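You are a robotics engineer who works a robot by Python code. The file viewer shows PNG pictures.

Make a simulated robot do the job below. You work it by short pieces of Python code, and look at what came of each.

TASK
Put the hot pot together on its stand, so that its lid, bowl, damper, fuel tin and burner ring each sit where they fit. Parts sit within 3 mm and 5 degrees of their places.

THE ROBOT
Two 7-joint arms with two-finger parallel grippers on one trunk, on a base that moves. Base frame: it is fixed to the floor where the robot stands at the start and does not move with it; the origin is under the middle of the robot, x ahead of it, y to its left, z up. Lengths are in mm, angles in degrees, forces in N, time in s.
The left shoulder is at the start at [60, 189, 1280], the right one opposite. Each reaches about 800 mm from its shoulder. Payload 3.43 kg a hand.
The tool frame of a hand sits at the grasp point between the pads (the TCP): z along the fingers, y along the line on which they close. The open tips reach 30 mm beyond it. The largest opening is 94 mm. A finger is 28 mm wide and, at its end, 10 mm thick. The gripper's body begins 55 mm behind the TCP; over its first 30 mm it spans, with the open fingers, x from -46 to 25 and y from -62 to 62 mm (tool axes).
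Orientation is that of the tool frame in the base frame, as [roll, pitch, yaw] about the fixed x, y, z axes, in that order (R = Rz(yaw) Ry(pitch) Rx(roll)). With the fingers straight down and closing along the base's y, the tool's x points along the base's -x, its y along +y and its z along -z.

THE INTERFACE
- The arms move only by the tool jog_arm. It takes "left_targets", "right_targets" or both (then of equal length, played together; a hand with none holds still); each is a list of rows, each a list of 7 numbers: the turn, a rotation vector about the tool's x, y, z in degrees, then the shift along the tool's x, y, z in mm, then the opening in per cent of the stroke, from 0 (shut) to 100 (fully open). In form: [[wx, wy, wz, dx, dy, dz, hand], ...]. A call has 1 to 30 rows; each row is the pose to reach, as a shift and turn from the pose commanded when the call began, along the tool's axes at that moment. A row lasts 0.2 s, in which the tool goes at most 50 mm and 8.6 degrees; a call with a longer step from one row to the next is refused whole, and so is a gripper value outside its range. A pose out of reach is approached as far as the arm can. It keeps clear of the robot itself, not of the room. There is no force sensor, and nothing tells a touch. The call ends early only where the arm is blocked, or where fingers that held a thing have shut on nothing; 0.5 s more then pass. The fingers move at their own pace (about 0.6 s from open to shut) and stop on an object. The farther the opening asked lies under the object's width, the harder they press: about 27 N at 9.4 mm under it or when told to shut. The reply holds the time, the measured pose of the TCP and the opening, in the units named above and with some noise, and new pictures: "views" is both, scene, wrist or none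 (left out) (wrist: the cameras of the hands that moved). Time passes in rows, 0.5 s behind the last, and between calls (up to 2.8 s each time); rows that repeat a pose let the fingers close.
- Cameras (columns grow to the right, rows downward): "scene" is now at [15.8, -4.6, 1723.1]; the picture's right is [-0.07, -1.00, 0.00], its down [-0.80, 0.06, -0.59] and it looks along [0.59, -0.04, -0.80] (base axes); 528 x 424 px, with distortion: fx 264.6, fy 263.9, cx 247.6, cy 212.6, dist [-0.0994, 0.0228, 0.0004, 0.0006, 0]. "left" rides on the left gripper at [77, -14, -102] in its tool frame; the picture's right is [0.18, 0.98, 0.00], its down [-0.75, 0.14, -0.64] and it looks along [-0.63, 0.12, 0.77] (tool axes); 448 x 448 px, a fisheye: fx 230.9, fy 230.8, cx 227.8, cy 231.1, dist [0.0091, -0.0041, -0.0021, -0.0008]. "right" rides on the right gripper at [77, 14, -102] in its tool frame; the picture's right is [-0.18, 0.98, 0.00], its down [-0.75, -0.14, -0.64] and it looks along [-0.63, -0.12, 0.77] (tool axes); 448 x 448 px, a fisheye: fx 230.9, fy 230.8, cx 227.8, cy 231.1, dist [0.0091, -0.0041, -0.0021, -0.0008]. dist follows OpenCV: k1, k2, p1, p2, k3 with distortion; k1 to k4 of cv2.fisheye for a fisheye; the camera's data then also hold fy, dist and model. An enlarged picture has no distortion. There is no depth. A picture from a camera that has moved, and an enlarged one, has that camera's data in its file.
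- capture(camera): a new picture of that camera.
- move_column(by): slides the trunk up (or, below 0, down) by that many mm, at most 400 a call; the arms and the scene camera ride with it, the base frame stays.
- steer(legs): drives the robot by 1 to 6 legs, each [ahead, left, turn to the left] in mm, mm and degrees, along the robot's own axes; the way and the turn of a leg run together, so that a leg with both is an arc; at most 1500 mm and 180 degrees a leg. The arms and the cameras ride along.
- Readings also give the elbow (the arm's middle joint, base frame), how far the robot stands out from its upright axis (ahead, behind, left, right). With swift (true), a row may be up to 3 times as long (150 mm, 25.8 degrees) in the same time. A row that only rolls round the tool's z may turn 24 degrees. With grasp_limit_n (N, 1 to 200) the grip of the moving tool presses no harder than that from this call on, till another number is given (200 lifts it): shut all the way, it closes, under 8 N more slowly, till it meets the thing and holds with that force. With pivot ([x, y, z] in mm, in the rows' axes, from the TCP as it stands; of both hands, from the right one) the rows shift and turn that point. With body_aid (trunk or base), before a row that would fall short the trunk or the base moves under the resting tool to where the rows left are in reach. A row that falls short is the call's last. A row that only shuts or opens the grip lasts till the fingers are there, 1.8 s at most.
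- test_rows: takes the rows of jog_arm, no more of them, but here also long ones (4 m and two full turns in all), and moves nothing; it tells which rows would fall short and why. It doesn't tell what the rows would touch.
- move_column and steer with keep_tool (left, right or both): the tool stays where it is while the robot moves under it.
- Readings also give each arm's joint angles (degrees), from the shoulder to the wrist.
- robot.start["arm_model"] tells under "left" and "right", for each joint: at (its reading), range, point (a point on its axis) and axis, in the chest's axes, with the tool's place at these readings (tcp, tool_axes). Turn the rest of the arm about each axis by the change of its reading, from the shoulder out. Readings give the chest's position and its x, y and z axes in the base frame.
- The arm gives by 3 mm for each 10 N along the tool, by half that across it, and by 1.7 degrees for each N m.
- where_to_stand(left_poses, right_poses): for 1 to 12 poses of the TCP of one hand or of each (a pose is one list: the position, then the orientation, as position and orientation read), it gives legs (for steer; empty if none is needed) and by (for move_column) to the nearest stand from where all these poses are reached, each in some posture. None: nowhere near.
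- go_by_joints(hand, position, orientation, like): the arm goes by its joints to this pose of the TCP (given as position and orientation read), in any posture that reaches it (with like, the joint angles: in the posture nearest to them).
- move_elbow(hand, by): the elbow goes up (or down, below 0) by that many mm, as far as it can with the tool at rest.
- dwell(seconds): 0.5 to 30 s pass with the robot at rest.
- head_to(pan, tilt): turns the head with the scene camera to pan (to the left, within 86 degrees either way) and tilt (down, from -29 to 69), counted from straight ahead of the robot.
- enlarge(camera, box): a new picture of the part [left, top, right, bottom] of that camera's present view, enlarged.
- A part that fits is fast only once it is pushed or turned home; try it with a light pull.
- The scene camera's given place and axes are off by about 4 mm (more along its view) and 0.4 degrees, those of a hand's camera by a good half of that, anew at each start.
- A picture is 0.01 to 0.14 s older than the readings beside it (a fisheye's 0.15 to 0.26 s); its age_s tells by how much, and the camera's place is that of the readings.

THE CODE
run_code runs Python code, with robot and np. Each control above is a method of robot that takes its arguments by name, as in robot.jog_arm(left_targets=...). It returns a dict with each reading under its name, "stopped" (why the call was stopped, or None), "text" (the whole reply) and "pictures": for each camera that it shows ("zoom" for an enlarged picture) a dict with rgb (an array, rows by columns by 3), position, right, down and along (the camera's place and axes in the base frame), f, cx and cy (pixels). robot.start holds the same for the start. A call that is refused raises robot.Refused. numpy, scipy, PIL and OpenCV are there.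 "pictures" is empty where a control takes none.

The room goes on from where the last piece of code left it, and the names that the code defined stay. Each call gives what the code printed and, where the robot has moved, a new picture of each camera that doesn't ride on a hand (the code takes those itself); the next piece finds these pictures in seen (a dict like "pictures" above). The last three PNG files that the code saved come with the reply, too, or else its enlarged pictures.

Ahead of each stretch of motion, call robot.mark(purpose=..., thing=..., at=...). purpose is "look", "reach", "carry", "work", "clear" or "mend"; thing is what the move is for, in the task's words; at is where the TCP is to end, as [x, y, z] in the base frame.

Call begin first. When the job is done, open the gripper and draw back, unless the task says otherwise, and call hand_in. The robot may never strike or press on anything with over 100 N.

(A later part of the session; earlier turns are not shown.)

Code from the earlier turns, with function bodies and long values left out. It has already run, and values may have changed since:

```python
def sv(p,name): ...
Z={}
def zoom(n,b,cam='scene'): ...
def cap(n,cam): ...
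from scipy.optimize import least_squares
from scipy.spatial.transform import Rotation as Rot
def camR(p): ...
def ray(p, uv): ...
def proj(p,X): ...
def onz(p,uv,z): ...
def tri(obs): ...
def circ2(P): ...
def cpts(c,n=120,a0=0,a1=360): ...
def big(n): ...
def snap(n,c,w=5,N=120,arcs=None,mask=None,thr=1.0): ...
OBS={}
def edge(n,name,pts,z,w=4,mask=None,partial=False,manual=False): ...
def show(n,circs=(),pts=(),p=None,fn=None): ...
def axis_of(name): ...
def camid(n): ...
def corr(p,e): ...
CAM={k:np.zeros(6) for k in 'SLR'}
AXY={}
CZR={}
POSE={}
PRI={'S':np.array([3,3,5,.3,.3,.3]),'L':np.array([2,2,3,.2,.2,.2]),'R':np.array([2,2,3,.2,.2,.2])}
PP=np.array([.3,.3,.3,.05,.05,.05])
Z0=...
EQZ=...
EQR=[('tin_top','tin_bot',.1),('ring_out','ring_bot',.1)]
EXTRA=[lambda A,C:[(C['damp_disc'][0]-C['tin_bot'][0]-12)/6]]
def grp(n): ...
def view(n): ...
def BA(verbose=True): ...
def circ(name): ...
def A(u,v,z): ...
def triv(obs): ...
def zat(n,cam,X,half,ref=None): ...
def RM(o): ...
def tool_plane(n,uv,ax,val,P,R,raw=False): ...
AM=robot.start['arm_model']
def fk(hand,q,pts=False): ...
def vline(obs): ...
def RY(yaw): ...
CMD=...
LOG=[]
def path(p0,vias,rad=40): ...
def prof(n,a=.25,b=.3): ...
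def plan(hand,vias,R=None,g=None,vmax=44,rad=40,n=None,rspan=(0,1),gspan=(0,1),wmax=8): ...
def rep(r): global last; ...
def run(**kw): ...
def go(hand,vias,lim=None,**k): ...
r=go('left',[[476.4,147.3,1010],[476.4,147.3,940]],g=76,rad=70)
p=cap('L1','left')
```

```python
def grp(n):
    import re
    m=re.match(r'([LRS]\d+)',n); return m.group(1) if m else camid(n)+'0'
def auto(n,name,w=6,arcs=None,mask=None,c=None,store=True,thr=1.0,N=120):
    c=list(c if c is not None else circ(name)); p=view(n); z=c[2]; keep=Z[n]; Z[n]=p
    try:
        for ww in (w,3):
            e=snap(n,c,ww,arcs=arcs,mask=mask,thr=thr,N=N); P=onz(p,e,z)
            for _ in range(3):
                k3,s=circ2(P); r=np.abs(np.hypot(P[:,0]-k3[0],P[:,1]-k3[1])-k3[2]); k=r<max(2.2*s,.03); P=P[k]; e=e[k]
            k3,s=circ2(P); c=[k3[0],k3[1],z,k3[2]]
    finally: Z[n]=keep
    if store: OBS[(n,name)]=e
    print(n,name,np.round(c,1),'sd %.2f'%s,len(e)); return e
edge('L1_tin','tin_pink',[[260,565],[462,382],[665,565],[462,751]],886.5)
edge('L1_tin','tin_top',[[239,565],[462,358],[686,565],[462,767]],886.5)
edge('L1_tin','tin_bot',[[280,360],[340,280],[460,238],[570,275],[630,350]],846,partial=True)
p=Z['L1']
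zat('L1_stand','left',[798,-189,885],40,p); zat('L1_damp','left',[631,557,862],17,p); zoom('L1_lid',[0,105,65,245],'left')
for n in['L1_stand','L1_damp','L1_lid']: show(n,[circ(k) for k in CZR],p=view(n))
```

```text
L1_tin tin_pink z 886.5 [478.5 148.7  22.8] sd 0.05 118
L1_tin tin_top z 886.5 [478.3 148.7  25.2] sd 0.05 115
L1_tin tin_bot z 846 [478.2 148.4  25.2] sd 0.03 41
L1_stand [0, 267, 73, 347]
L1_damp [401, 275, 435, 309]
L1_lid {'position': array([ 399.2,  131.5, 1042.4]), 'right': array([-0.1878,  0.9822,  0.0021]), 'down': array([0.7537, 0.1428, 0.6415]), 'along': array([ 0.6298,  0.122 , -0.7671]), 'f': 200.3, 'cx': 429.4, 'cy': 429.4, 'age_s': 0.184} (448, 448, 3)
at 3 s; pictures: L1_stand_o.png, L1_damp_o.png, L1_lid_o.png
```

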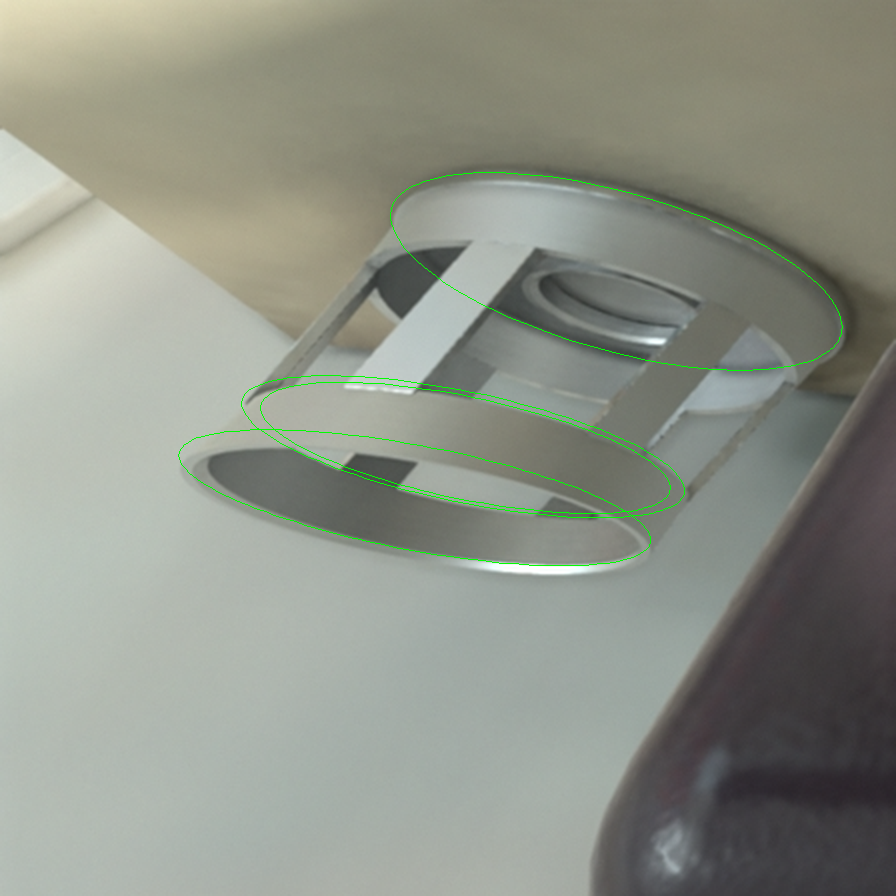

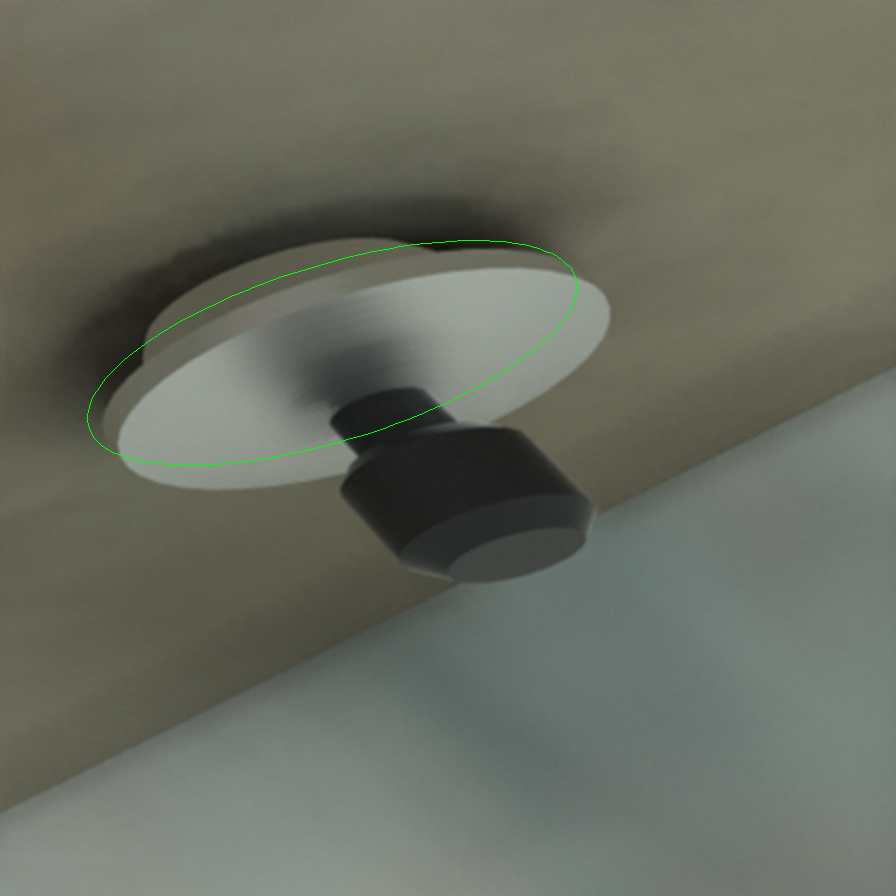

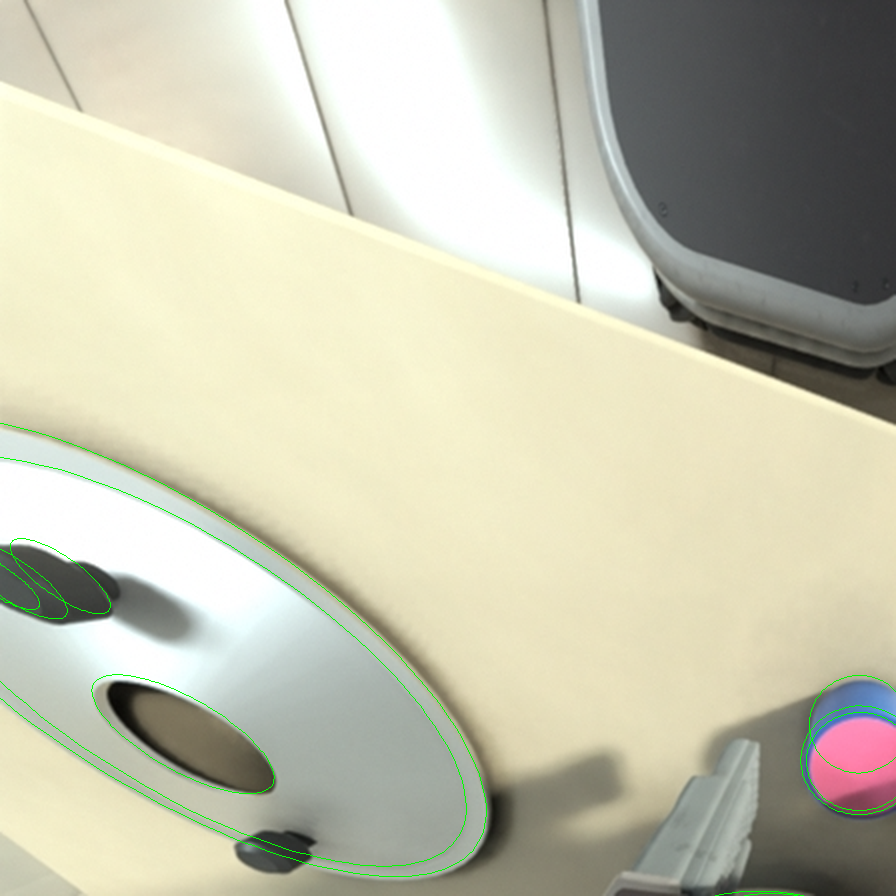

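```python
edge('L1_damp','damp_disc',[[118,445],[200,355],[330,297],[500,268],[611,313],[550,390],[210,490],[320,476]],856,mask=lambda u,v:not(335<u<500 and v>400))
edge('L1_damp','damp_top',[[448,568],[490,540],[555,527],[586,541],[540,573],[480,583]],881)
edge('L1_damp','damp_hi',[[401,556],[440,524],[500,502],[565,495],[596,512],[415,571]],878,manual=True)
edge('L1_damp','damp_lo',[[341,488],[365,463],[420,440],[490,427],[525,432]],868,manual=True)
edge('L1_damp','damp_plug',[[145,345],[180,300],[250,262],[320,243],[380,238]],846,partial=True)
edge('L_damper','damp_top',[[402,752],[434,725],[467,749],[434,777]],881,manual=True); OBS.pop(('L_damper','damp_top'))
Z0.update(damp_top=881,damp_hi=878,damp_lo=868,damp_plug=846)
edge('L1_lid','lid_hole',[[93,690],[125,675],[200,697],[274,775],[250,793],[170,765]],872,w=3)
auto('L1_lid','lid_out',4,arcs=[(20,90)])
edge('L1_stand','stand_band_i',[[275,440],[310,459],[340,470],[410,491],[480,508],[530,516]],912,manual=True)
edge('L1_stand','stand_top_out',[[178,458],[200,488],[270,520],[400,557],[480,571],[560,575],[630,567]],928,manual=True)
EQZ.append(('damp_plug','tin_bot',.3)); EXTRA.clear()
MC={'L':camR(Z['L1'])@RM(LOG[0][1]['left_orientation'])}
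def mount(s):
    a=np.radians(10.6); t=np.radians(39.88)
    r=np.array([-s*np.sin(a),np.cos(a),0]); h=np.array([np.cos(a),s*np.sin(a),0]); al=-h*np.sin(t)+[0,0,np.cos(t)]
    return np.array([r,np.cross(al,r),al]),np.array([77,s*14.4,-102.])
MC={'L':mount(-1),'R':mount(1)}
def toolpose(n):
    p=Z[n]; M,t=MC[camid(n)]; R=camR(p).T@M; return p['position']-R@t,R
for n in['L0','L1','R0']: P,R=toolpose(n); print(n,P.round(1),Rot.from_matrix(R).as_euler('xyz',degrees=True).round(2))
FING=[('L1_tin',[69,476],[14,-38,30]),('L1_tin',[858,612],[14,38,30]),('L1_tin',[767,830],[-14,38,30]),('L_damper',[726,101],[14,47,30]),('L_damper',[581,425],[-14,47,30]),
('R_f1',[132,162],[14,47,30]),('R_f1',[130,345],[-14,47,30]),('R_f2',[693,133],[14,-47,30]),('R_f2',[775,318],[-14,-47,30])]
def fingres(c):
    o=[]
    for n,uv,X in FING:
        P,R=toolpose(n); q=corr(Z[n],c[camid(n)]); d=ray(q,uv)[0]; v=P+R@np.array(X,float)-q['position']; o.append((v-d*(v@d))@R)
    return np.array(o)
import inspect
def BA(verbose=True):
    names=sorted({k[1] for k in OBS}); axes=sorted({axis_of(k) for k in names}); gs=sorted({grp(k[0]) for k in OBS})
    for (n,name),e in OBS.items():
        if name not in CZR:
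            c,_=circ2(onz(view(n),e,Z0[name])); CZR[name]=np.array([Z0[name],c[2]]); AXY.setdefault(axis_of(name),c[:2])
    D={k:ray(Z[k[0]],e[::max(1,len(e)//16)])@np.linalg.inv(camR(Z[k[0]])) for k,e in OBS.items()}
    x0=np.concatenate([CAM[k] for k in 'SLR']+[POSE.get(g,np.zeros(6)) for g in gs]+[AXY[a] for a in axes]+[CZR[n] for n in names])
    def un(x):
        c={k:x[6*i:6*i+6] for i,k in enumerate('SLR')}; o=18
        G={g:x[o+6*i:o+6*i+6] for i,g in enumerate(gs)}; o+=6*len(gs)
        A={a:x[o+2*i:o+2*i+2] for i,a in enumerate(axes)}; o+=2*len(axes)
        C={a:x[o+2*i:o+2*i+2] for i,a in enumerate(names)}; return c,G,A,C
    def res(x,rep=False):
        c,G,A,C=un(x); R=[c[k]/PRI[k] for k in 'SLR']+[G[g]/PPG.get(g,PP) for g in gs]; V={}
        for (n,name),d in D.items():
            g=grp(n)
            if g not in V: q=corr(Z[n],c[camid(n)]+G[g]); V[g]=(q['position'],camR(q))
            o,M=V[g]; d=d@M; z,r=C[name]; t=(z-o[2])/d[:,2]; P=o[:2]+d[:,:2]*t[:,None]-A[axis_of(name)]
            rr=np.linalg.norm(P,axis=1); e=P/rr[:,None]; w=np.abs(d[:,2])/np.hypot(d[:,2],(d[:,:2]*e).sum(1))
            v=(rr-r)*w
            if rep and np.sqrt(np.mean(v**2))>.25: print('  res',n,name,np.sqrt(np.mean(v**2)).round(2))
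            R.append(v/(.1+t*.00015)*np.sqrt(min(1,8/len(v))))
        R.append([(C[a][0]-C[b][0])/s for a,b,s in EQZ if a in C and b in C]); R.append([(C[a][1]-C[b][1])/s for a,b,s in EQR if a in C and b in C])
        R.append(fingres(c).ravel()/.8)
        for f in EXTRA: R.append(f(A,C))
        return np.concatenate(R)
    s=least_squares(res,x0,loss='soft_l1',f_scale=2,x_scale='jac',max_nfev=20); c,G,A,C=un(s.x); sd=un(np.sqrt(np.diag(np.linalg.pinv(s.jac.T@s.jac))))
    CAM.update(c);POSE.update(G);AXY.update(A);CZR.update(C); res(s.x,True); print('cost',round(s.cost,1))
    for k in 'SLR': print(k,c[k].round(2),sd[0][k].round(2))
    print({g:G[g].round(2).tolist() for g in gs})
    for a in axes:
        if verbose is True or a in verbose: print(a,A[a].round(1),sd[2][a].round(1),' | '.join('%s z%.1f(%.1f) r%.1f'%(n,C[n][0],sd[3][n][0],C[n][1]) for n in names if axis_of(n)==a))
PPG={}
BA(); print(fingres(CAM).round(1))
```

```text
L1_damp damp_disc z 856 [632.1 557.1  29.4] sd 0.15 103
L1_damp damp_top z 881 [633.6 560.1   7.7] sd 0.07 109
L1_damp damp_hi z 878 [633.7 560.3  11. ] sd 0.08 6
L1_damp damp_lo z 868 [633.8 560.5  11.3] sd 0.10 5
L1_damp damp_plug z 846 [628.5 550.7  17.3] sd 0.04 40
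L_damper damp_top z 881 [630.  553.8   8.1] sd 0.54 4
L1_lid lid_hole z 872 [ 525.3 -142.    26.9] sd 0.79 45
L1_lid lid_out [ 529.4 -142.   852.1   97.7] sd 0.08 23
L1_stand stand_band_i z 912 [ 803.9 -191.    63.5] sd 0.57 6
L1_stand stand_top_out z 928 [ 814.9 -199.7   60.4] sd 1.35 7
L0 [ 352.6  394.  1158.4] [-1.7992e+02 -3.0000e-02 -1.7998e+02]
L1 [476.1 146.4 940.4] [ 179.88    0.   -179.78]
R0 [ 341.1 -230.6 1205.7] [-1.8e+02  1.0e-02 -1.8e+02]
  res lid lid_out 0.43
  res lid lid_hole 0.6
  res R_lid lid_hole 0.39
  res stand stand_top_out 0.58
  res L_lid lid_hole 0.39
  res L1_damp damp_hi 2.09
  res L1_damp damp_lo 1.46
  res L1_lid lid_hole 1.19
  res L1_stand stand_band_i 0.37
  res L1_stand stand_top_out 0.48
cost 466.5
S [-2.78 -0.03  3.63 -0.3  -0.48  0.09] [0.96 0.98 1.06 0.07 0.08 0.08]
L [-1.24  0.18 -1.83 -0.07  0.35  0.03] [0.41 0.4  1.01 0.07 0.07 0.07]
R [ 1.29  0.87  0.3   0.12  0.17 -0.02] [0.46 0.46 0.93 0.08 0.08 0.07]
{'L0': [0.32, -0.08, 0.6, -0.07, -0.02, 0.07], 'L1': [-0.29, -0.02, -0.77, 0.08, 0.05, -0.07], 'R0': [-0.01, 0.1, 0.05, 0.0, 0.01, 0.0], 'S0': [-0.02, -0.0, 0.01, -0.01, -0.01, 0.0]}
bowl [653.6 122.9] [0.9 0.5] bowl_floor z857.1(1.2) r61.9 | bowl_in z914.4(1.1) r92.3 | bowl_knee z879.5(1.2) r85.7 | bowl_out z914.3(1.1) r100.0 | chim_in z996.6(1.0) r19.9 | chim_knee z918.4(1.2) r26.1 | chim_out z996.5(1.0) r23.5
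damp [627.7 555.4] [1.  0.9] damp_disc z860.8(1.1) r29.4 | damp_hi z864.0(211.4) r55.0 | damp_lo z842.6(647.3) r80.6 | damp_plug z847.8(1.2) r17.8 | damp_top z886.6(1.1) r7.6
kn1 [ 466.3 -137.8] [0.7 0.4] kn1_hi z882.7(1.2) r10.8 | kn1_lo z872.3(1.2) r10.7 | kn1_top z885.5(1.1) r7.6
lid [ 526.  -141.4] [0.8 0.5] lid_cone z855.7(1.2) r89.8 | lid_hole z874.3(1.2) r26.6 | lid_out z855.7(1.2) r99.0
ring [825.6 100.9] [1.2 0.6] ring_bot z848.3(1.2) r29.2 | ring_in z874.1(1.2) r13.9 | ring_neck z874.1(1.2) r17.9 | ring_neckb z861.0(1.2) r18.0 | ring_out z861.0(1.2) r29.2
stand [ 796.7 -185.6] [1.1 0.7] stand_band_i z916.3(1.2) r53.5 | stand_band_o z916.3(1.2) r58.1 | stand_base z852.8(1.3) r71.9 | stand_top_out z932.5(1.2) r58.4
tin [476.5 148. ] [0.7 0.4] tin_bot z848.3(1.1) r25.1 | tin_pink z889.1(1.1) r22.6 | tin_top z888.8(1.1) r25.1
[[ 0.2  0.3  0.1]
 [ 0.  -0.3  0.1]
 [-0.5 -0.2 -0.2]
 [ 0.1  0.1  0. ]
 [-0.6 -0.1 -0.4]
 [ 0.2  0.2  0.1]
 [ 0.2  0.2  0.1]
 [ 0.5 -0.2  0.1]
 [-0.4  0.1 -0.2]]
at 3 s; pictures: none, as the robot has not moved
```

```python
OBS.pop(('L1_lid','lid_hole')); OBS.pop(('L1_lid','lid_out')); OBS.pop(('lid','lid_out'))
CZR['damp_hi']=np.array([883.6,11.]);CZR['damp_lo']=np.array([873.6,11.])
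PP=np.array([.5,.5,.5,.08,.08,.08])
BA()
def intool(n,X):  # a point, as seen by view n, in the frame of the hand
    q=view(n); c=(np.array(X,float)-q['position'])@camR(q).T; q0=corr(Z[n],CAM[camid(n)]); P,R=toolpose(n)
    return (q0['position']+c@camR(q0)-P)@R
print(intool('L1_tin',circ('tin_top')[:3]).round(1),intool('L1_tin',circ('tin_bot')[:3]).round(1))
```

```text
res stand stand_top_out 0.47
  res L1_stand stand_band_i 0.32
  res L1_stand stand_top_out 0.48
cost 68.1
S [-3.89  1.44  3.26 -0.22 -0.4   0.15] [1.1  1.09 1.23 0.09 0.1  0.1 ]
L [-1.3   0.06 -1.76 -0.12  0.36  0.13] [0.45 0.41 1.06 0.07 0.08 0.08]
R [ 1.13  0.9   0.07  0.13  0.22 -0.02] [0.49 0.48 0.95 0.09 0.1  0.09]
{'L0': [0.06, 0.52, 0.25, -0.0, -0.0, 0.03], 'L1': [-0.01, -0.77, -0.37, -0.0, 0.06, -0.02], 'R0': [-0.07, 0.21, 0.08, 0.01, 0.02, -0.0], 'S0': [-0.09, 0.04, 0.03, -0.02, -0.02, 0.01]}
bowl [652.8 122.9] [1.  0.6] bowl_floor z858.3(1.3) r61.9 | bowl_in z915.4(1.2) r92.3 | bowl_knee z880.5(1.3) r85.7 | bowl_out z915.3(1.2) r99.9 | chim_in z997.3(1.1) r19.9 | chim_knee z919.3(1.3) r26.0 | chim_out z997.3(1.1) r23.5
damp [628.1 555.3] [1.2 1. ] damp_disc z861.3(1.2) r29.4 | damp_hi z884.3(1.2) r10.9 | damp_lo z874.5(1.2) r11.1 | damp_plug z848.5(1.2) r17.8 | damp_top z887.3(1.2) r7.6
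kn1 [ 466.1 -137.5] [0.8 0.5] kn1_hi z882.9(1.2) r10.8 | kn1_lo z872.5(1.3) r10.8 | kn1_top z885.7(1.2) r7.6
lid [ 526. -141.] [0.9 0.6] lid_cone z855.4(1.3) r89.8 | lid_hole z874.9(1.3) r26.9 | lid_out z855.4(1.3) r98.9
ring [825.4 100.7] [1.3 0.8] ring_bot z848.8(1.3) r29.2 | ring_in z874.6(1.3) r13.9 | ring_neck z874.6(1.3) r18.0 | ring_neckb z861.5(1.3) r18.0 | ring_out z861.5(1.3) r29.2
stand [ 796.9 -186.1] [1.2 0.9] stand_band_i z915.1(1.3) r54.3 | stand_band_o z915.2(1.3) r57.7 | stand_base z852.2(1.4) r72.0 | stand_top_out z931.5(1.3) r58.5
tin [476.  148.2] [0.8 0.5] tin_bot z848.8(1.2) r24.9 | tin_pink z889.6(1.2) r22.6 | tin_top z889.3(1.2) r25.0
[-0.7  1.7 50.9] [-0.7  1.6 91.4]
at 3 s; pictures: none, as the robot has not moved
```

```python
def rel(hand,d): c=CMD[hand]; return c['p']+c['R']@np.array(d,float)
def then_grip(pl,g):
    rows,new=pl; rows=rows+[rows[-1][:6]+[g/94*100]]; new=dict(new); new['g']=g; return rows,new
r=run(left=then_grip(plan('left',[rel('left',[-.7,1.7,42])],vmax=18),0))
p=cap('L2','left'); P,R=toolpose('L2'); print(P.round(1))
zat('L2_tin','left',[476,148,875],65,p)
```

```text
5 rows
stopped None t 5.4 chest [1.3, -0.9, 1279.5] [-3.4, 0.4, -0.0]
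left [475.1, 149.1, 898.7] [179.8, -0.4, -179.7] 48.7 cmd [477.1 149.  898. ] q [-5.6, 59.7, 21.0, 81.2, -0.7, 18.3, 6.4]
right [342.9, -231.1, 1205.8] [180.0, 0.0, -180.0] 94.1 cmd [ 341.6 -231.  1206.5] q [8.6, -1.0, 16.1, 121.1, 0.0, 43.8, -8.7]
L2 {'position': array([ 399.4,  133.9, 1001.5]), 'right': array([-0.1883,  0.9821,  0.0042]), 'down': array([0.756 , 0.1422, 0.6389]), 'along': array([ 0.6269,  0.1235, -0.7692]), 'f': 230.9, 'cx': 227.8, 'cy': 231.1, 'fy': 230.8, 'dist': array([ 0.0091, -0.0041, -0.0021, -0.0008]), 'model': 'fisheye', 'age_s': 0.188} (448, 448, 3)
[476.  149.  899.3]
L2_tin [161, 133, 291, 263]
at 5 s; pictures: scene, L2.png, L2_tin.png
```

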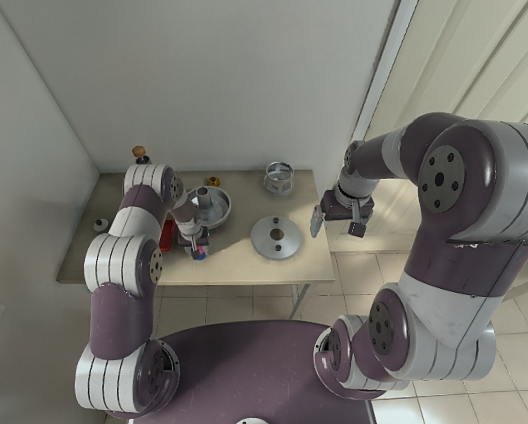

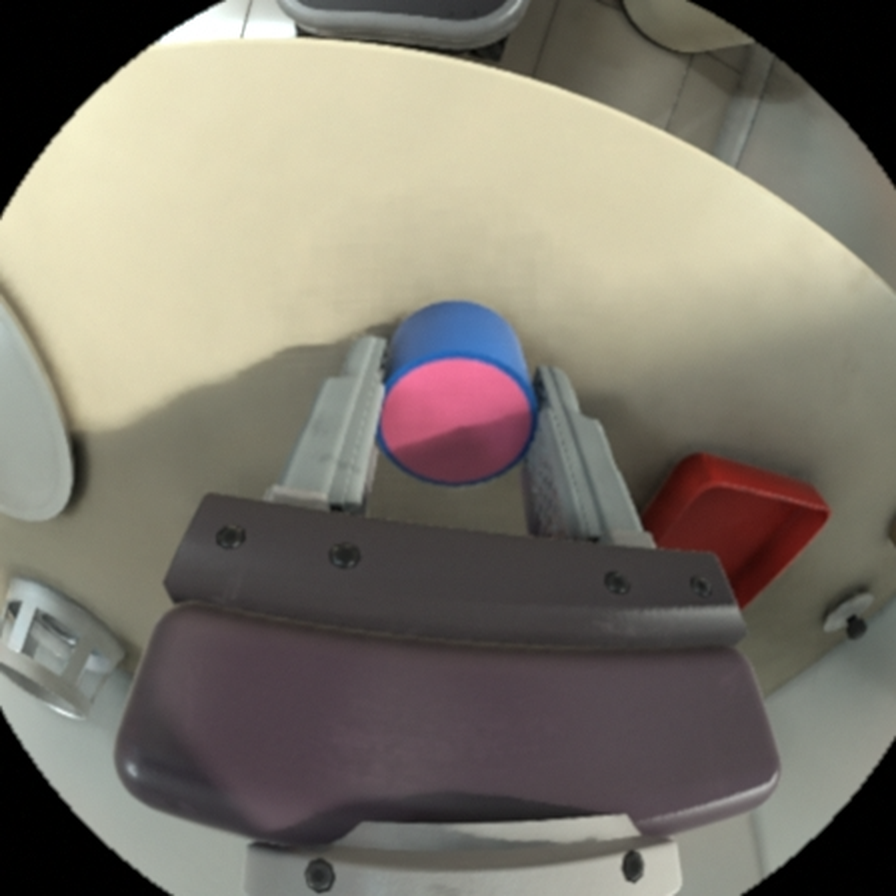

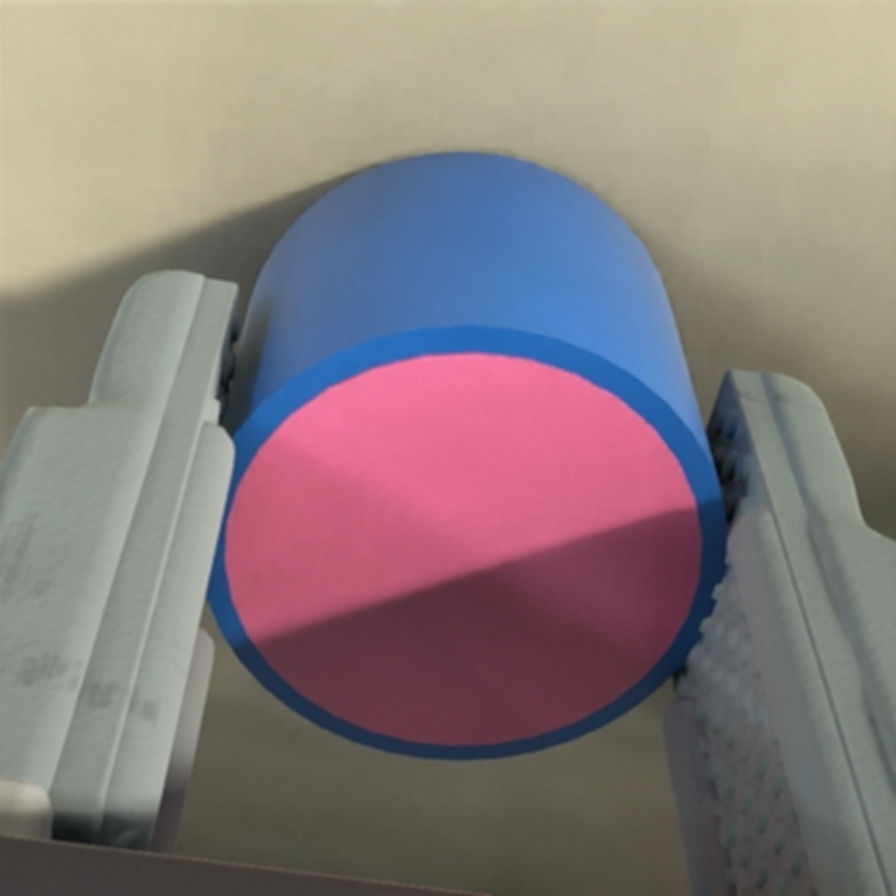

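```python
def ik(hand,X,yaw,base,dz):
    Rb=Rot.from_euler('z',base[2],degrees=True).as_matrix(); Xc=(np.array(X,float)-[base[0]+4,base[1],1280+dz])@Rb; Rc=Rb.T@RY(yaw)
    lo,hi=np.array(AM[hand]['range']).T; best=None
    for q0 in([0,30,20,100,0,30,0],[0,60,10,70,0,40,0],[0,40,60,120,0,-40,0]):
        def f(q): p,R=fk(hand,q); return np.r_[p-Xc,5*Rot.from_matrix(R.T@Rc).as_rotvec(degrees=True),.002*(q-q0)]
        s=least_squares(f,np.array(q0,float),bounds=(lo+4,hi-4))
        if best is None or s.cost<best.cost: best=s
    return round(float(np.linalg.norm(best.fun[:6])),1),best.x.round()
for base,dz in [((355,5,-15),80),((355,5,-15),0)]:
    print(base,dz)
    for h,X,y in [('left',[797,-186,895],-15),('left',[797,-186,1160],-15),('left',[810,-200,1160],-15),('left',[825,101,890],-15),('left',[653,123,985],-15),('left',[653,123,1110],-15),('left',[628,555,900],0),('right',[586,-145,900],86),('right',[797,-246,1150],-4),('right',[797,-246,1030],-4)]:
        print(h,X,ik(h,X,y,base,dz))
```

```text
(355, 5, -15) 80
left [797, -186, 895] (0.0, array([-32.,  89.,   8.,  50.,   0.,  33.,  32.]))
left [797, -186, 1160] (0.0, array([-32.,  48.,   8.,  77.,   0.,  46.,  32.]))
left [810, -200, 1160] (0.0, array([-32.,  52.,   6.,  72.,   0.,  50.,  32.]))
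left [825, 101, 890] (0.0, array([ 4., 70., 27., 77.,  0.,  6., -4.]))
left [653, 123, 985] (0.0, array([  1.,  39.,  49., 113.,  -0., -21.,  -0.]))
left [653, 123, 1110] (0.0, array([  1.,  15.,  36., 134.,  -0.,  -5.,  -0.]))
left [628, 555, 900] (0.0, array([ 82.,  75.,  20.,  69.,  -0.,  16., -67.]))
right [586, -145, 900] (0.0, array([-27.,  58.,  46.,  95.,  -0., -19., -74.]))
right [797, -246, 1150] (0.0, array([-8., 38., 16., 90., -0., 36., -3.]))
right [797, -246, 1030] (0.0, array([-8., 54., 19., 83., -0., 24., -3.]))
(355, 5, -15) 0
left [797, -186, 895] (0.0, array([-32.,  73.,  12.,  63.,   0.,  33.,  32.]))
left [797, -186, 1160] (12.3, array([-32.,  48., -12.,  91.,   0.,  51.,  32.]))
left [810, -200, 1160] (20.5, array([-32.,  50., -12.,  88.,   0.,  51.,  32.]))
left [825, 101, 890] (0.0, array([ 4., 55., 28., 88.,  0.,  9., -4.]))
left [653, 123, 985] (0.0, array([  1.,  23.,  42., 128.,  -0., -13.,  -0.]))
left [653, 123, 1110] (0.0, array([  1.,  -1.,  26., 141.,   0.,  14.,  -1.]))
left [628, 555, 900] (0.0, array([ 82.,  60.,  21.,  81.,  -0.,  18., -67.]))
right [586, -145, 900] (0.0, array([-27.,  41.,  46., 109.,  -0., -16., -74.]))
right [797, -246, 1150] (0.0, array([-8., 30., 12., 91., -0., 47., -3.]))
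right [797, -246, 1030] (0.0, array([-8., 42., 18., 88., -0., 32., -3.]))
at 5 s; pictures: none, as the robot has not moved
```

```python
robot.mark(purpose='carry',thing='fuel tin',at=[797,-186,903])
r=robot.move_column(by=80)
for h in CMD: CMD[h]['p']=CMD[h]['p']+[0,0,80]
rep(r)
r=go('left',[[436,-62,1025]])
b0=np.array(r['robot x, y, heading'])
if r and not r['stopped']:
    r=robot.steer(legs=[[355,52,-15]]); b1=np.array(r['robot x, y, heading'])
    Rd=Rot.from_euler('z',b1[2]-b0[2],degrees=True).as_matrix()
    for h in CMD: CMD[h]['p']=Rd@(CMD[h]['p']-[*b0[:2],0])+[*b1[:2],0]; CMD[h]['R']=Rd@CMD[h]['R']
    rep(r); print(r['text'])
    cap('L3','left');cap('R3','right');cap('S3','scene')
```

```text
stopped the held thing left the tool; the commanded pose is now the measured one t 6.9 chest [2.7, 1.0, 1339.7] [-3.4, 0.4, -0.0]
left [475.3, 146.5, 967.0] [179.8, -0.4, -179.7] 0.0 cmd [477.1 149.  978. ] q [-5.6, 59.5, 18.9, 83.5, -0.5, 18.4, 6.3]
right [343.6, -232.1, 1271.8] [180.0, 0.0, -180.0] 94.1 cmd [ 341.6 -231.  1286.5] q [8.8, -1.9, 16.1, 120.5, 0.0, 45.3, -8.8]
7 rows
stopped None t 8.7 chest [1.2, -1.5, 1339.6] [-3.4, 0.4, -0.0]
left [433.3, -61.5, 1013.1] [179.7, -0.4, -179.7] 0.0 cmd [ 436.  -62. 1025.] q [-33.8, 56.4, 15.9, 80.6, -0.2, 27.6, 34.3]
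right [342.2, -232.8, 1271.8] [179.9, 0.0, -180.0] 94.1 cmd [ 341.6 -231.  1286.5] q [8.8, -1.7, 16.1, 120.5, 0.0, 45.2, -8.8]
stopped None t 11.5 chest [351.4, 4.5, 1340.2] [343.7, 4.1, -14.7]
left [753.2, -162.3, 1013.6] [179.8, -0.4, 165.6] 0.0 cmd [ 752.9 -167.8 1025. ] q [-33.7, 56.4, 15.8, 80.6, 0.0, 27.5, 34.0]
right [621.5, -306.1, 1271.4] [180.0, -0.2, 165.3] 94.1 cmd [ 618.7 -307.3 1286.5] q [8.8, -1.7, 16.1, 120.4, 0.0, 45.2, -8.8]
time_s: 11.5
left_position: [753.2, -162.3, 1013.6]
left_orientation: [179.8, -0.4, 165.6]
left_grip_width: 0.0
left_joint angles: [-33.7, 56.4, 15.8, 80.6, 0.0, 27.5, 34.0]
left_elbow: [648.7, -45.9, 1446.0]
right_position: [621.5, -306.1, 1271.4]
right_orientation: [180.0, -0.2, 165.3]
right_grip_width: 94.1
right_joint angles: [8.8, -1.7, 16.1, 120.4, 0.0, 45.2, -8.8]
right_elbow: [420.9, -217.9, 1644.3]
trunk travel left (down, up): [-913.0, 77.0]
robot x, y, heading: [343.7, 4.1, -14.7]
stands out: [490.0, 247.0, 279.0, 295.0]
chest position: [351.4, 4.5, 1340.2]
chest axes: [[0.9669, -0.2552, -0.0025], [0.2552, 0.9669, 0.0009], [0.0022, -0.0015, 1.0]]
head pan, tilt: [-4.2, 53.5]
L3 {'position': array([ 674.9, -159.4, 1115.5]), 'right': array([0.0685, 0.9977, 0.0057]), 'down': array([ 0.7685, -0.0564,  0.6373]), 'along': array([ 0.6361, -0.0393, -0.7705]), 'f': 230.9, 'cx': 227.8, 'cy': 231.1, 'fy': 230.8, 'dist': array([ 0.0091, -0.0041, -0.0021, -0.0008]), 'model': 'fisheye', 'age_s': 0.192} (448, 448, 3)
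R3 {'position': array([ 551.1, -274. , 1373.8]), 'right': array([4.287e-01, 9.035e-01, 9.000e-04]), 'down': array([ 0.6952, -0.3304,  0.6384]), 'along': array([ 0.5771, -0.273 , -0.7697]), 'f': 230.9, 'cx': 227.8, 'cy': 231.1, 'fy': 230.8, 'dist': array([ 0.0091, -0.0041, -0.0021, -0.0008]), 'model': 'fisheye', 'age_s': 0.231} (448, 448, 3)
S3 {'position': array([ 364.2,   -5.2, 1783.5]), 'right': array([-3.246e-01, -9.459e-01, -7.000e-04]), 'down': array([-0.7618,  0.2619, -0.5925]), 'along': array([ 0.5606, -0.1918, -0.8056]), 'f': 264.6, 'cx': 247.6, 'cy': 212.6, 'fy': 263.9, 'dist': array([-0.0994,  0.0228,  0.0004,  0.0006,  0.    ]), 'model': 'radial', 'age_s': 0.037} (424, 528, 3)
at 12 s; pictures: scene, L3.png, R3.png, S3.png
```

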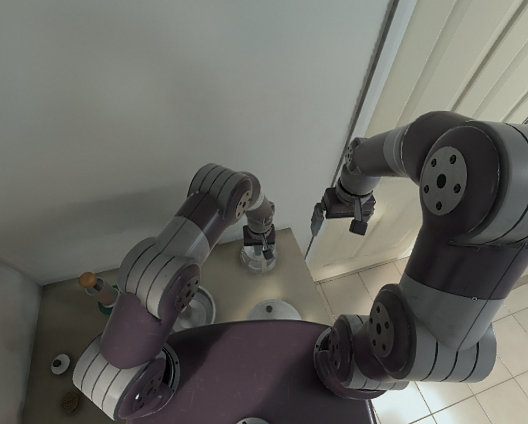

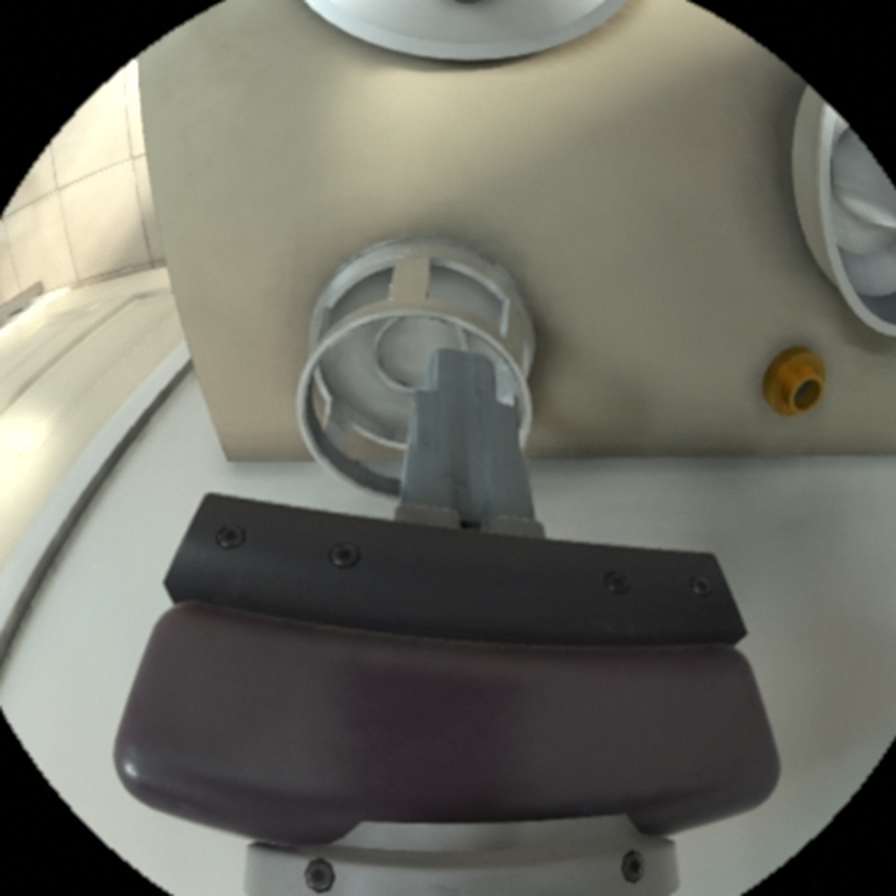

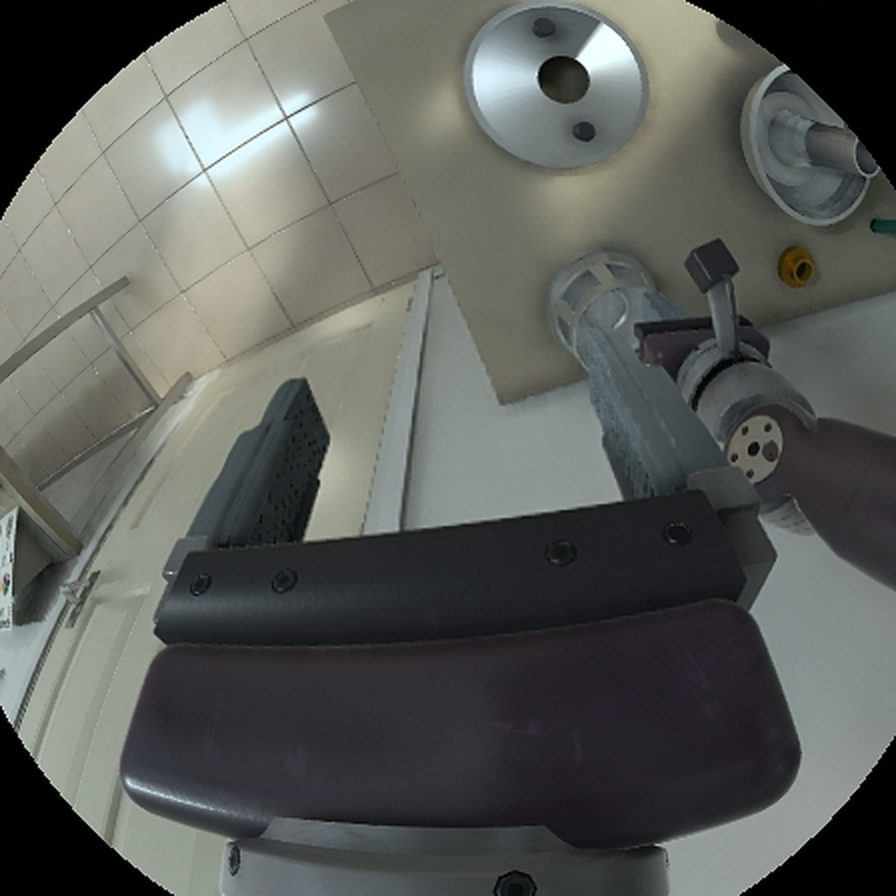

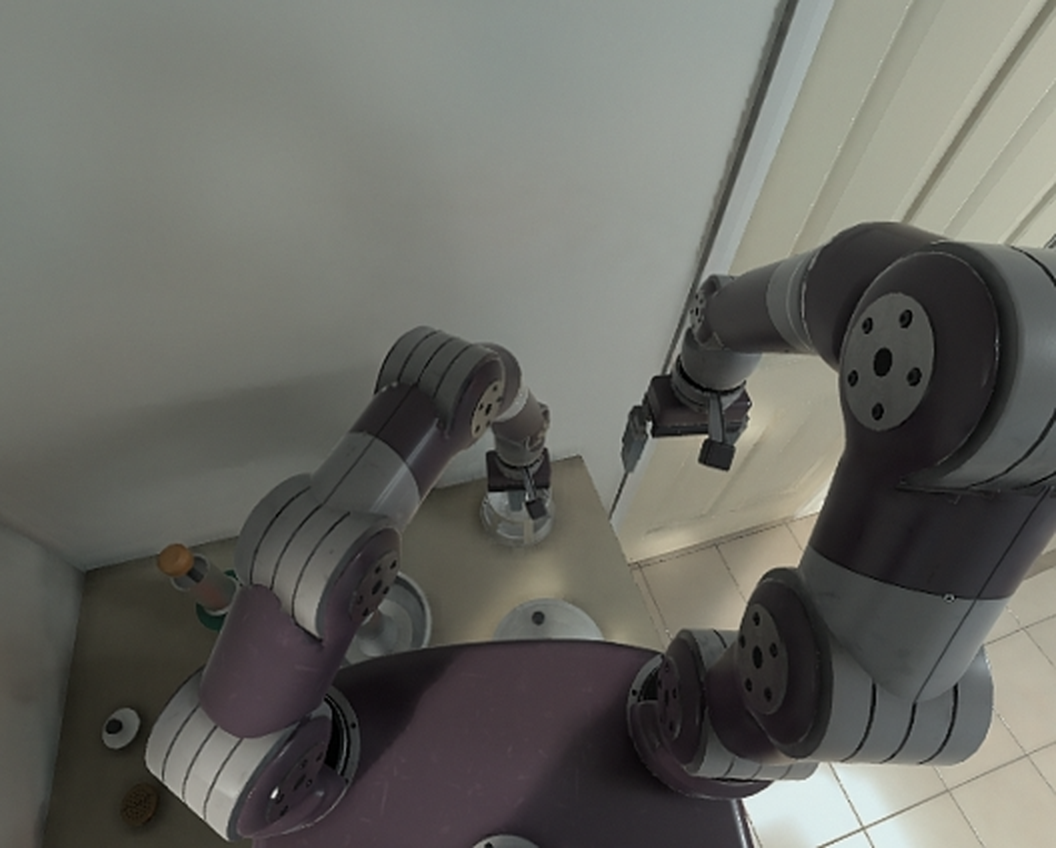

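```python
print(proj(view('R3'),[476,148,870])/2,proj(view('L3'),[476,148,870])/2)
zoom('R3_tin',[345,0,415,50],'right')
zoom('L3_wide',[330,0,448,110],'left')
zoom('L3_stand',[140,112,275,250],'left')
```

```text
[[383.86378904   0.71721869]] [[443.1597317   -9.88411019]]
R3_tin {'position': array([ 551.1, -274. , 1373.8]), 'right': array([4.287e-01, 9.035e-01, 9.000e-04]), 'down': array([ 0.6952, -0.3304,  0.6384]), 'along': array([ 0.5771, -0.273 , -0.7697]), 'f': 316.9, 'cx': -231.9, 'cy': 679.5, 'age_s': 0.231} (448, 448, 3)
L3_wide {'position': array([ 674.9, -159.4, 1115.5]), 'right': array([0.0685, 0.9977, 0.0057]), 'down': array([ 0.7685, -0.0564,  0.6373]), 'along': array([ 0.6361, -0.0393, -0.7705]), 'f': 276.8, 'cx': -145.8, 'cy': 593.4, 'age_s': 0.192} (448, 448, 3)
L3_stand {'position': array([ 674.9, -159.4, 1115.5]), 'right': array([0.0685, 0.9977, 0.0057]), 'down': array([ 0.7685, -0.0564,  0.6373]), 'along': array([ 0.6361, -0.0393, -0.7705]), 'f': 654.3, 'cx': 293.6, 'cy': 391.5, 'age_s': 0.192} (448, 448, 3)
at 12 s; pictures: R3_tin.png, L3_wide.png, L3_stand.png
```

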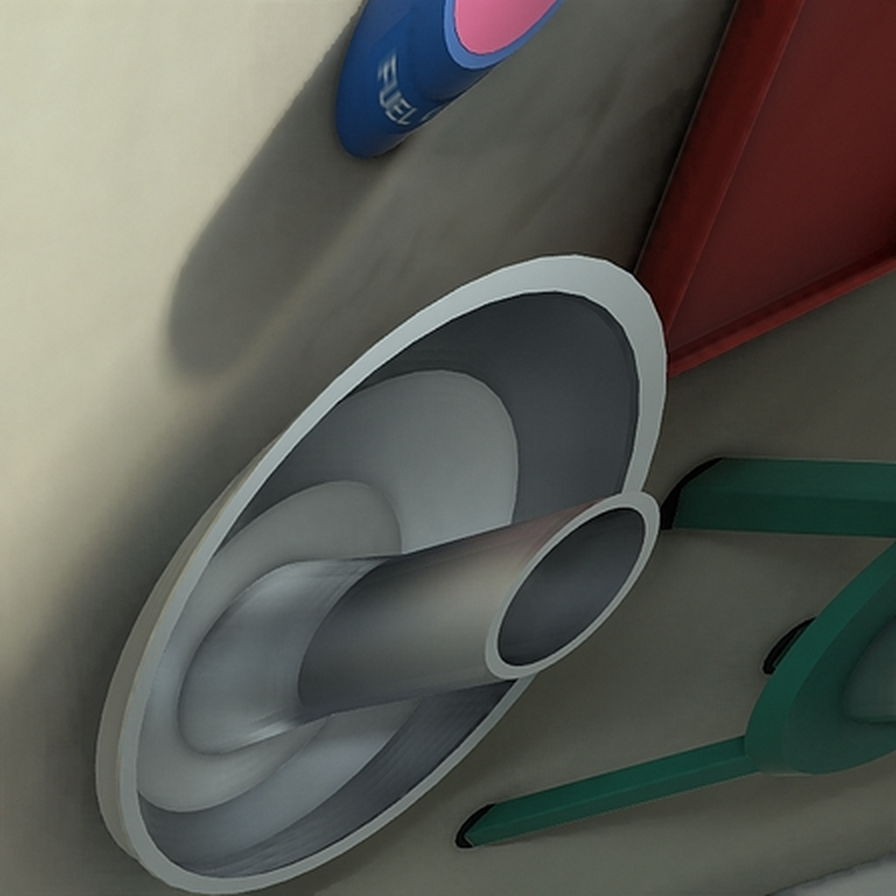

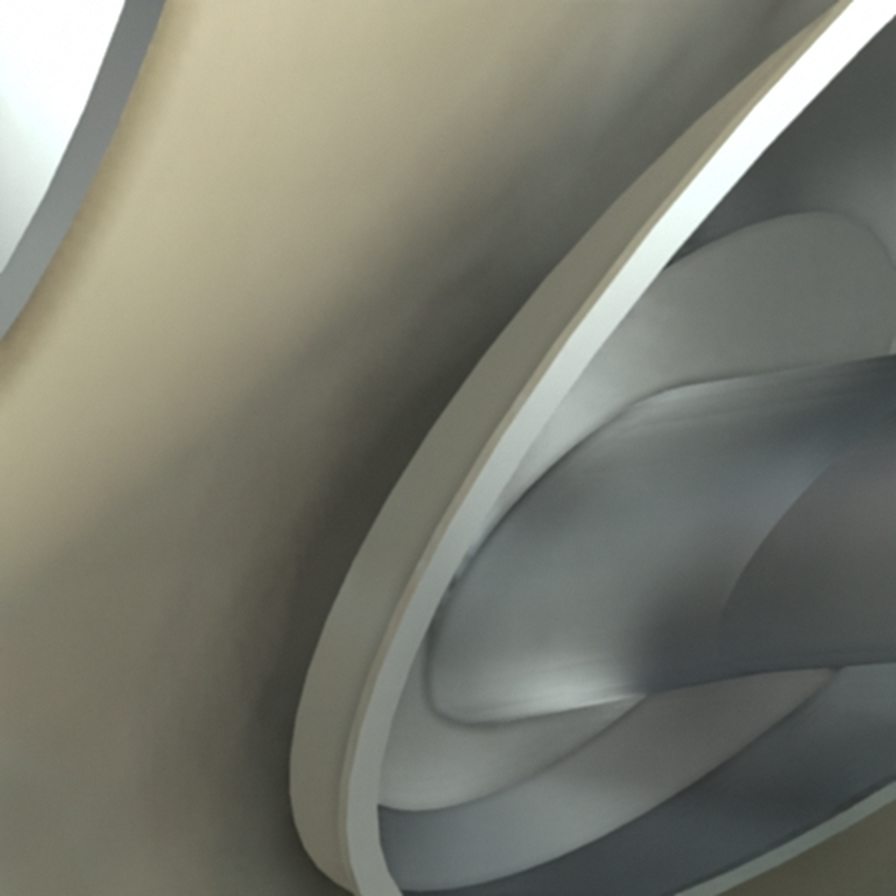

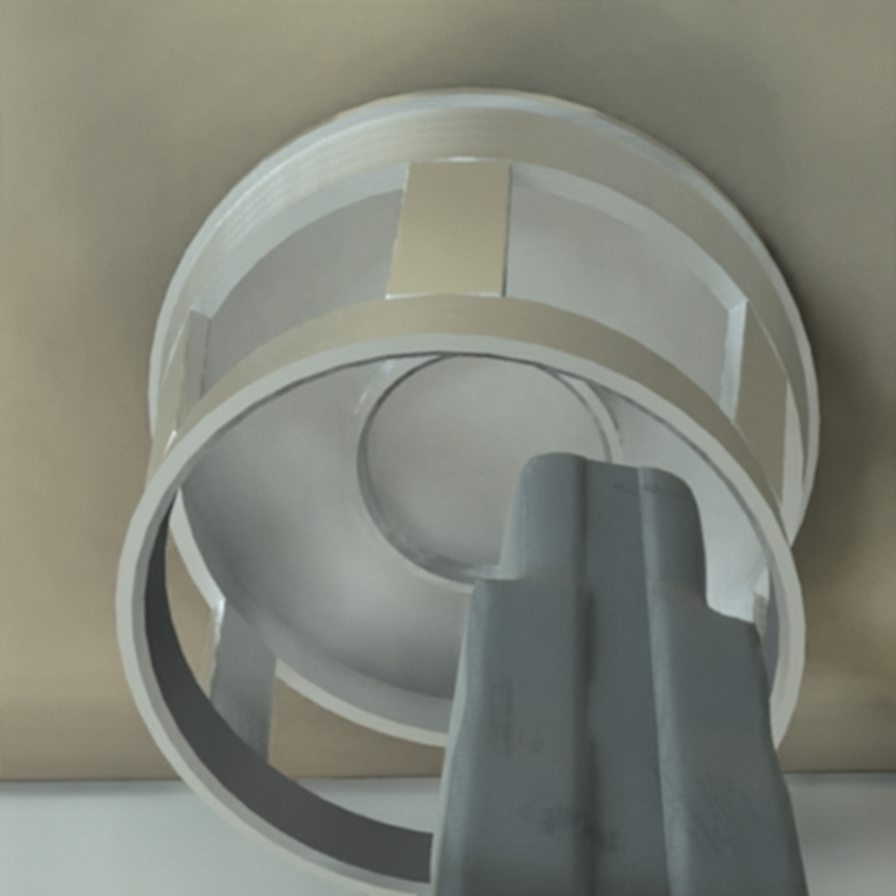

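```python
edge('L2_tin','tinB_pink',[[226,540],[470,353],[701,550],[460,745]],889.6); OBS.pop(('L2_tin','tinB_pink'))
e=auto('L2_tin','tin_pink',10,store=False); auto('L2_tin','tin_bot',10,arcs=[(130,240)],store=False)
e=auto('L1_tin','tin_pink',10,store=False); auto('L1_tin','tin_bot',10,arcs=[(130,240)],store=False)
p=Z['R3']
zat('R3_lid','right',[526,-141,860],50,p); zat('R3_ring','right',[825,101,862],18,p); zat('R3_stand','right',[797,-186,890],38,p)
zat('L3_ring','left',[825,101,862],25,Z['L3']); zat('S3_stand','scene',[797,-186,880],24,Z['S3']); zat('S3_damp','scene',[628,555,865],18,Z['S3'])
zoom('R3_tin2',[350,0,448,12],'right')
for n in ['R3_tin','L3_stand','R3_tin2']: show(n,[circ(k) for k in CZR],p=view(n))
```

```text
L2_tin tinB_pink z 889.6 [477.  149.4  22.3] sd 0.06 118
L2_tin tin_pink [477.3 149.1 889.6  22.6] sd 0.04 117
L2_tin tin_bot [478.3 148.6 848.8  26.2] sd 0.07 25
L1_tin tin_pink [476.  148.3 889.6  22.6] sd 0.04 117
L1_tin tin_bot [476.  148.3 848.8  25. ] sd 0.03 34
R3_lid [231, 0, 331, 88]
R3_ring [383, 114, 419, 150]
R3_stand [270, 120, 346, 196]
L3_ring [378, 166, 428, 216]
S3_stand [225, 230, 285, 278]
S3_damp [33, 347, 77, 383]
R3_tin2 {'position': array([ 551.1, -274. , 1373.8]), 'right': array([4.287e-01, 9.035e-01, 9.000e-04]), 'down': array([ 0.6952, -0.3304,  0.6384]), 'along': array([ 0.5771, -0.273 , -0.7697]), 'f': 367.8, 'cx': -341.0, 'cy': 788.6, 'age_s': 0.231} (448, 448, 3)
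at 12 s; pictures: R3_tin_o.png, L3_stand_o.png, R3_tin2_o.png
```

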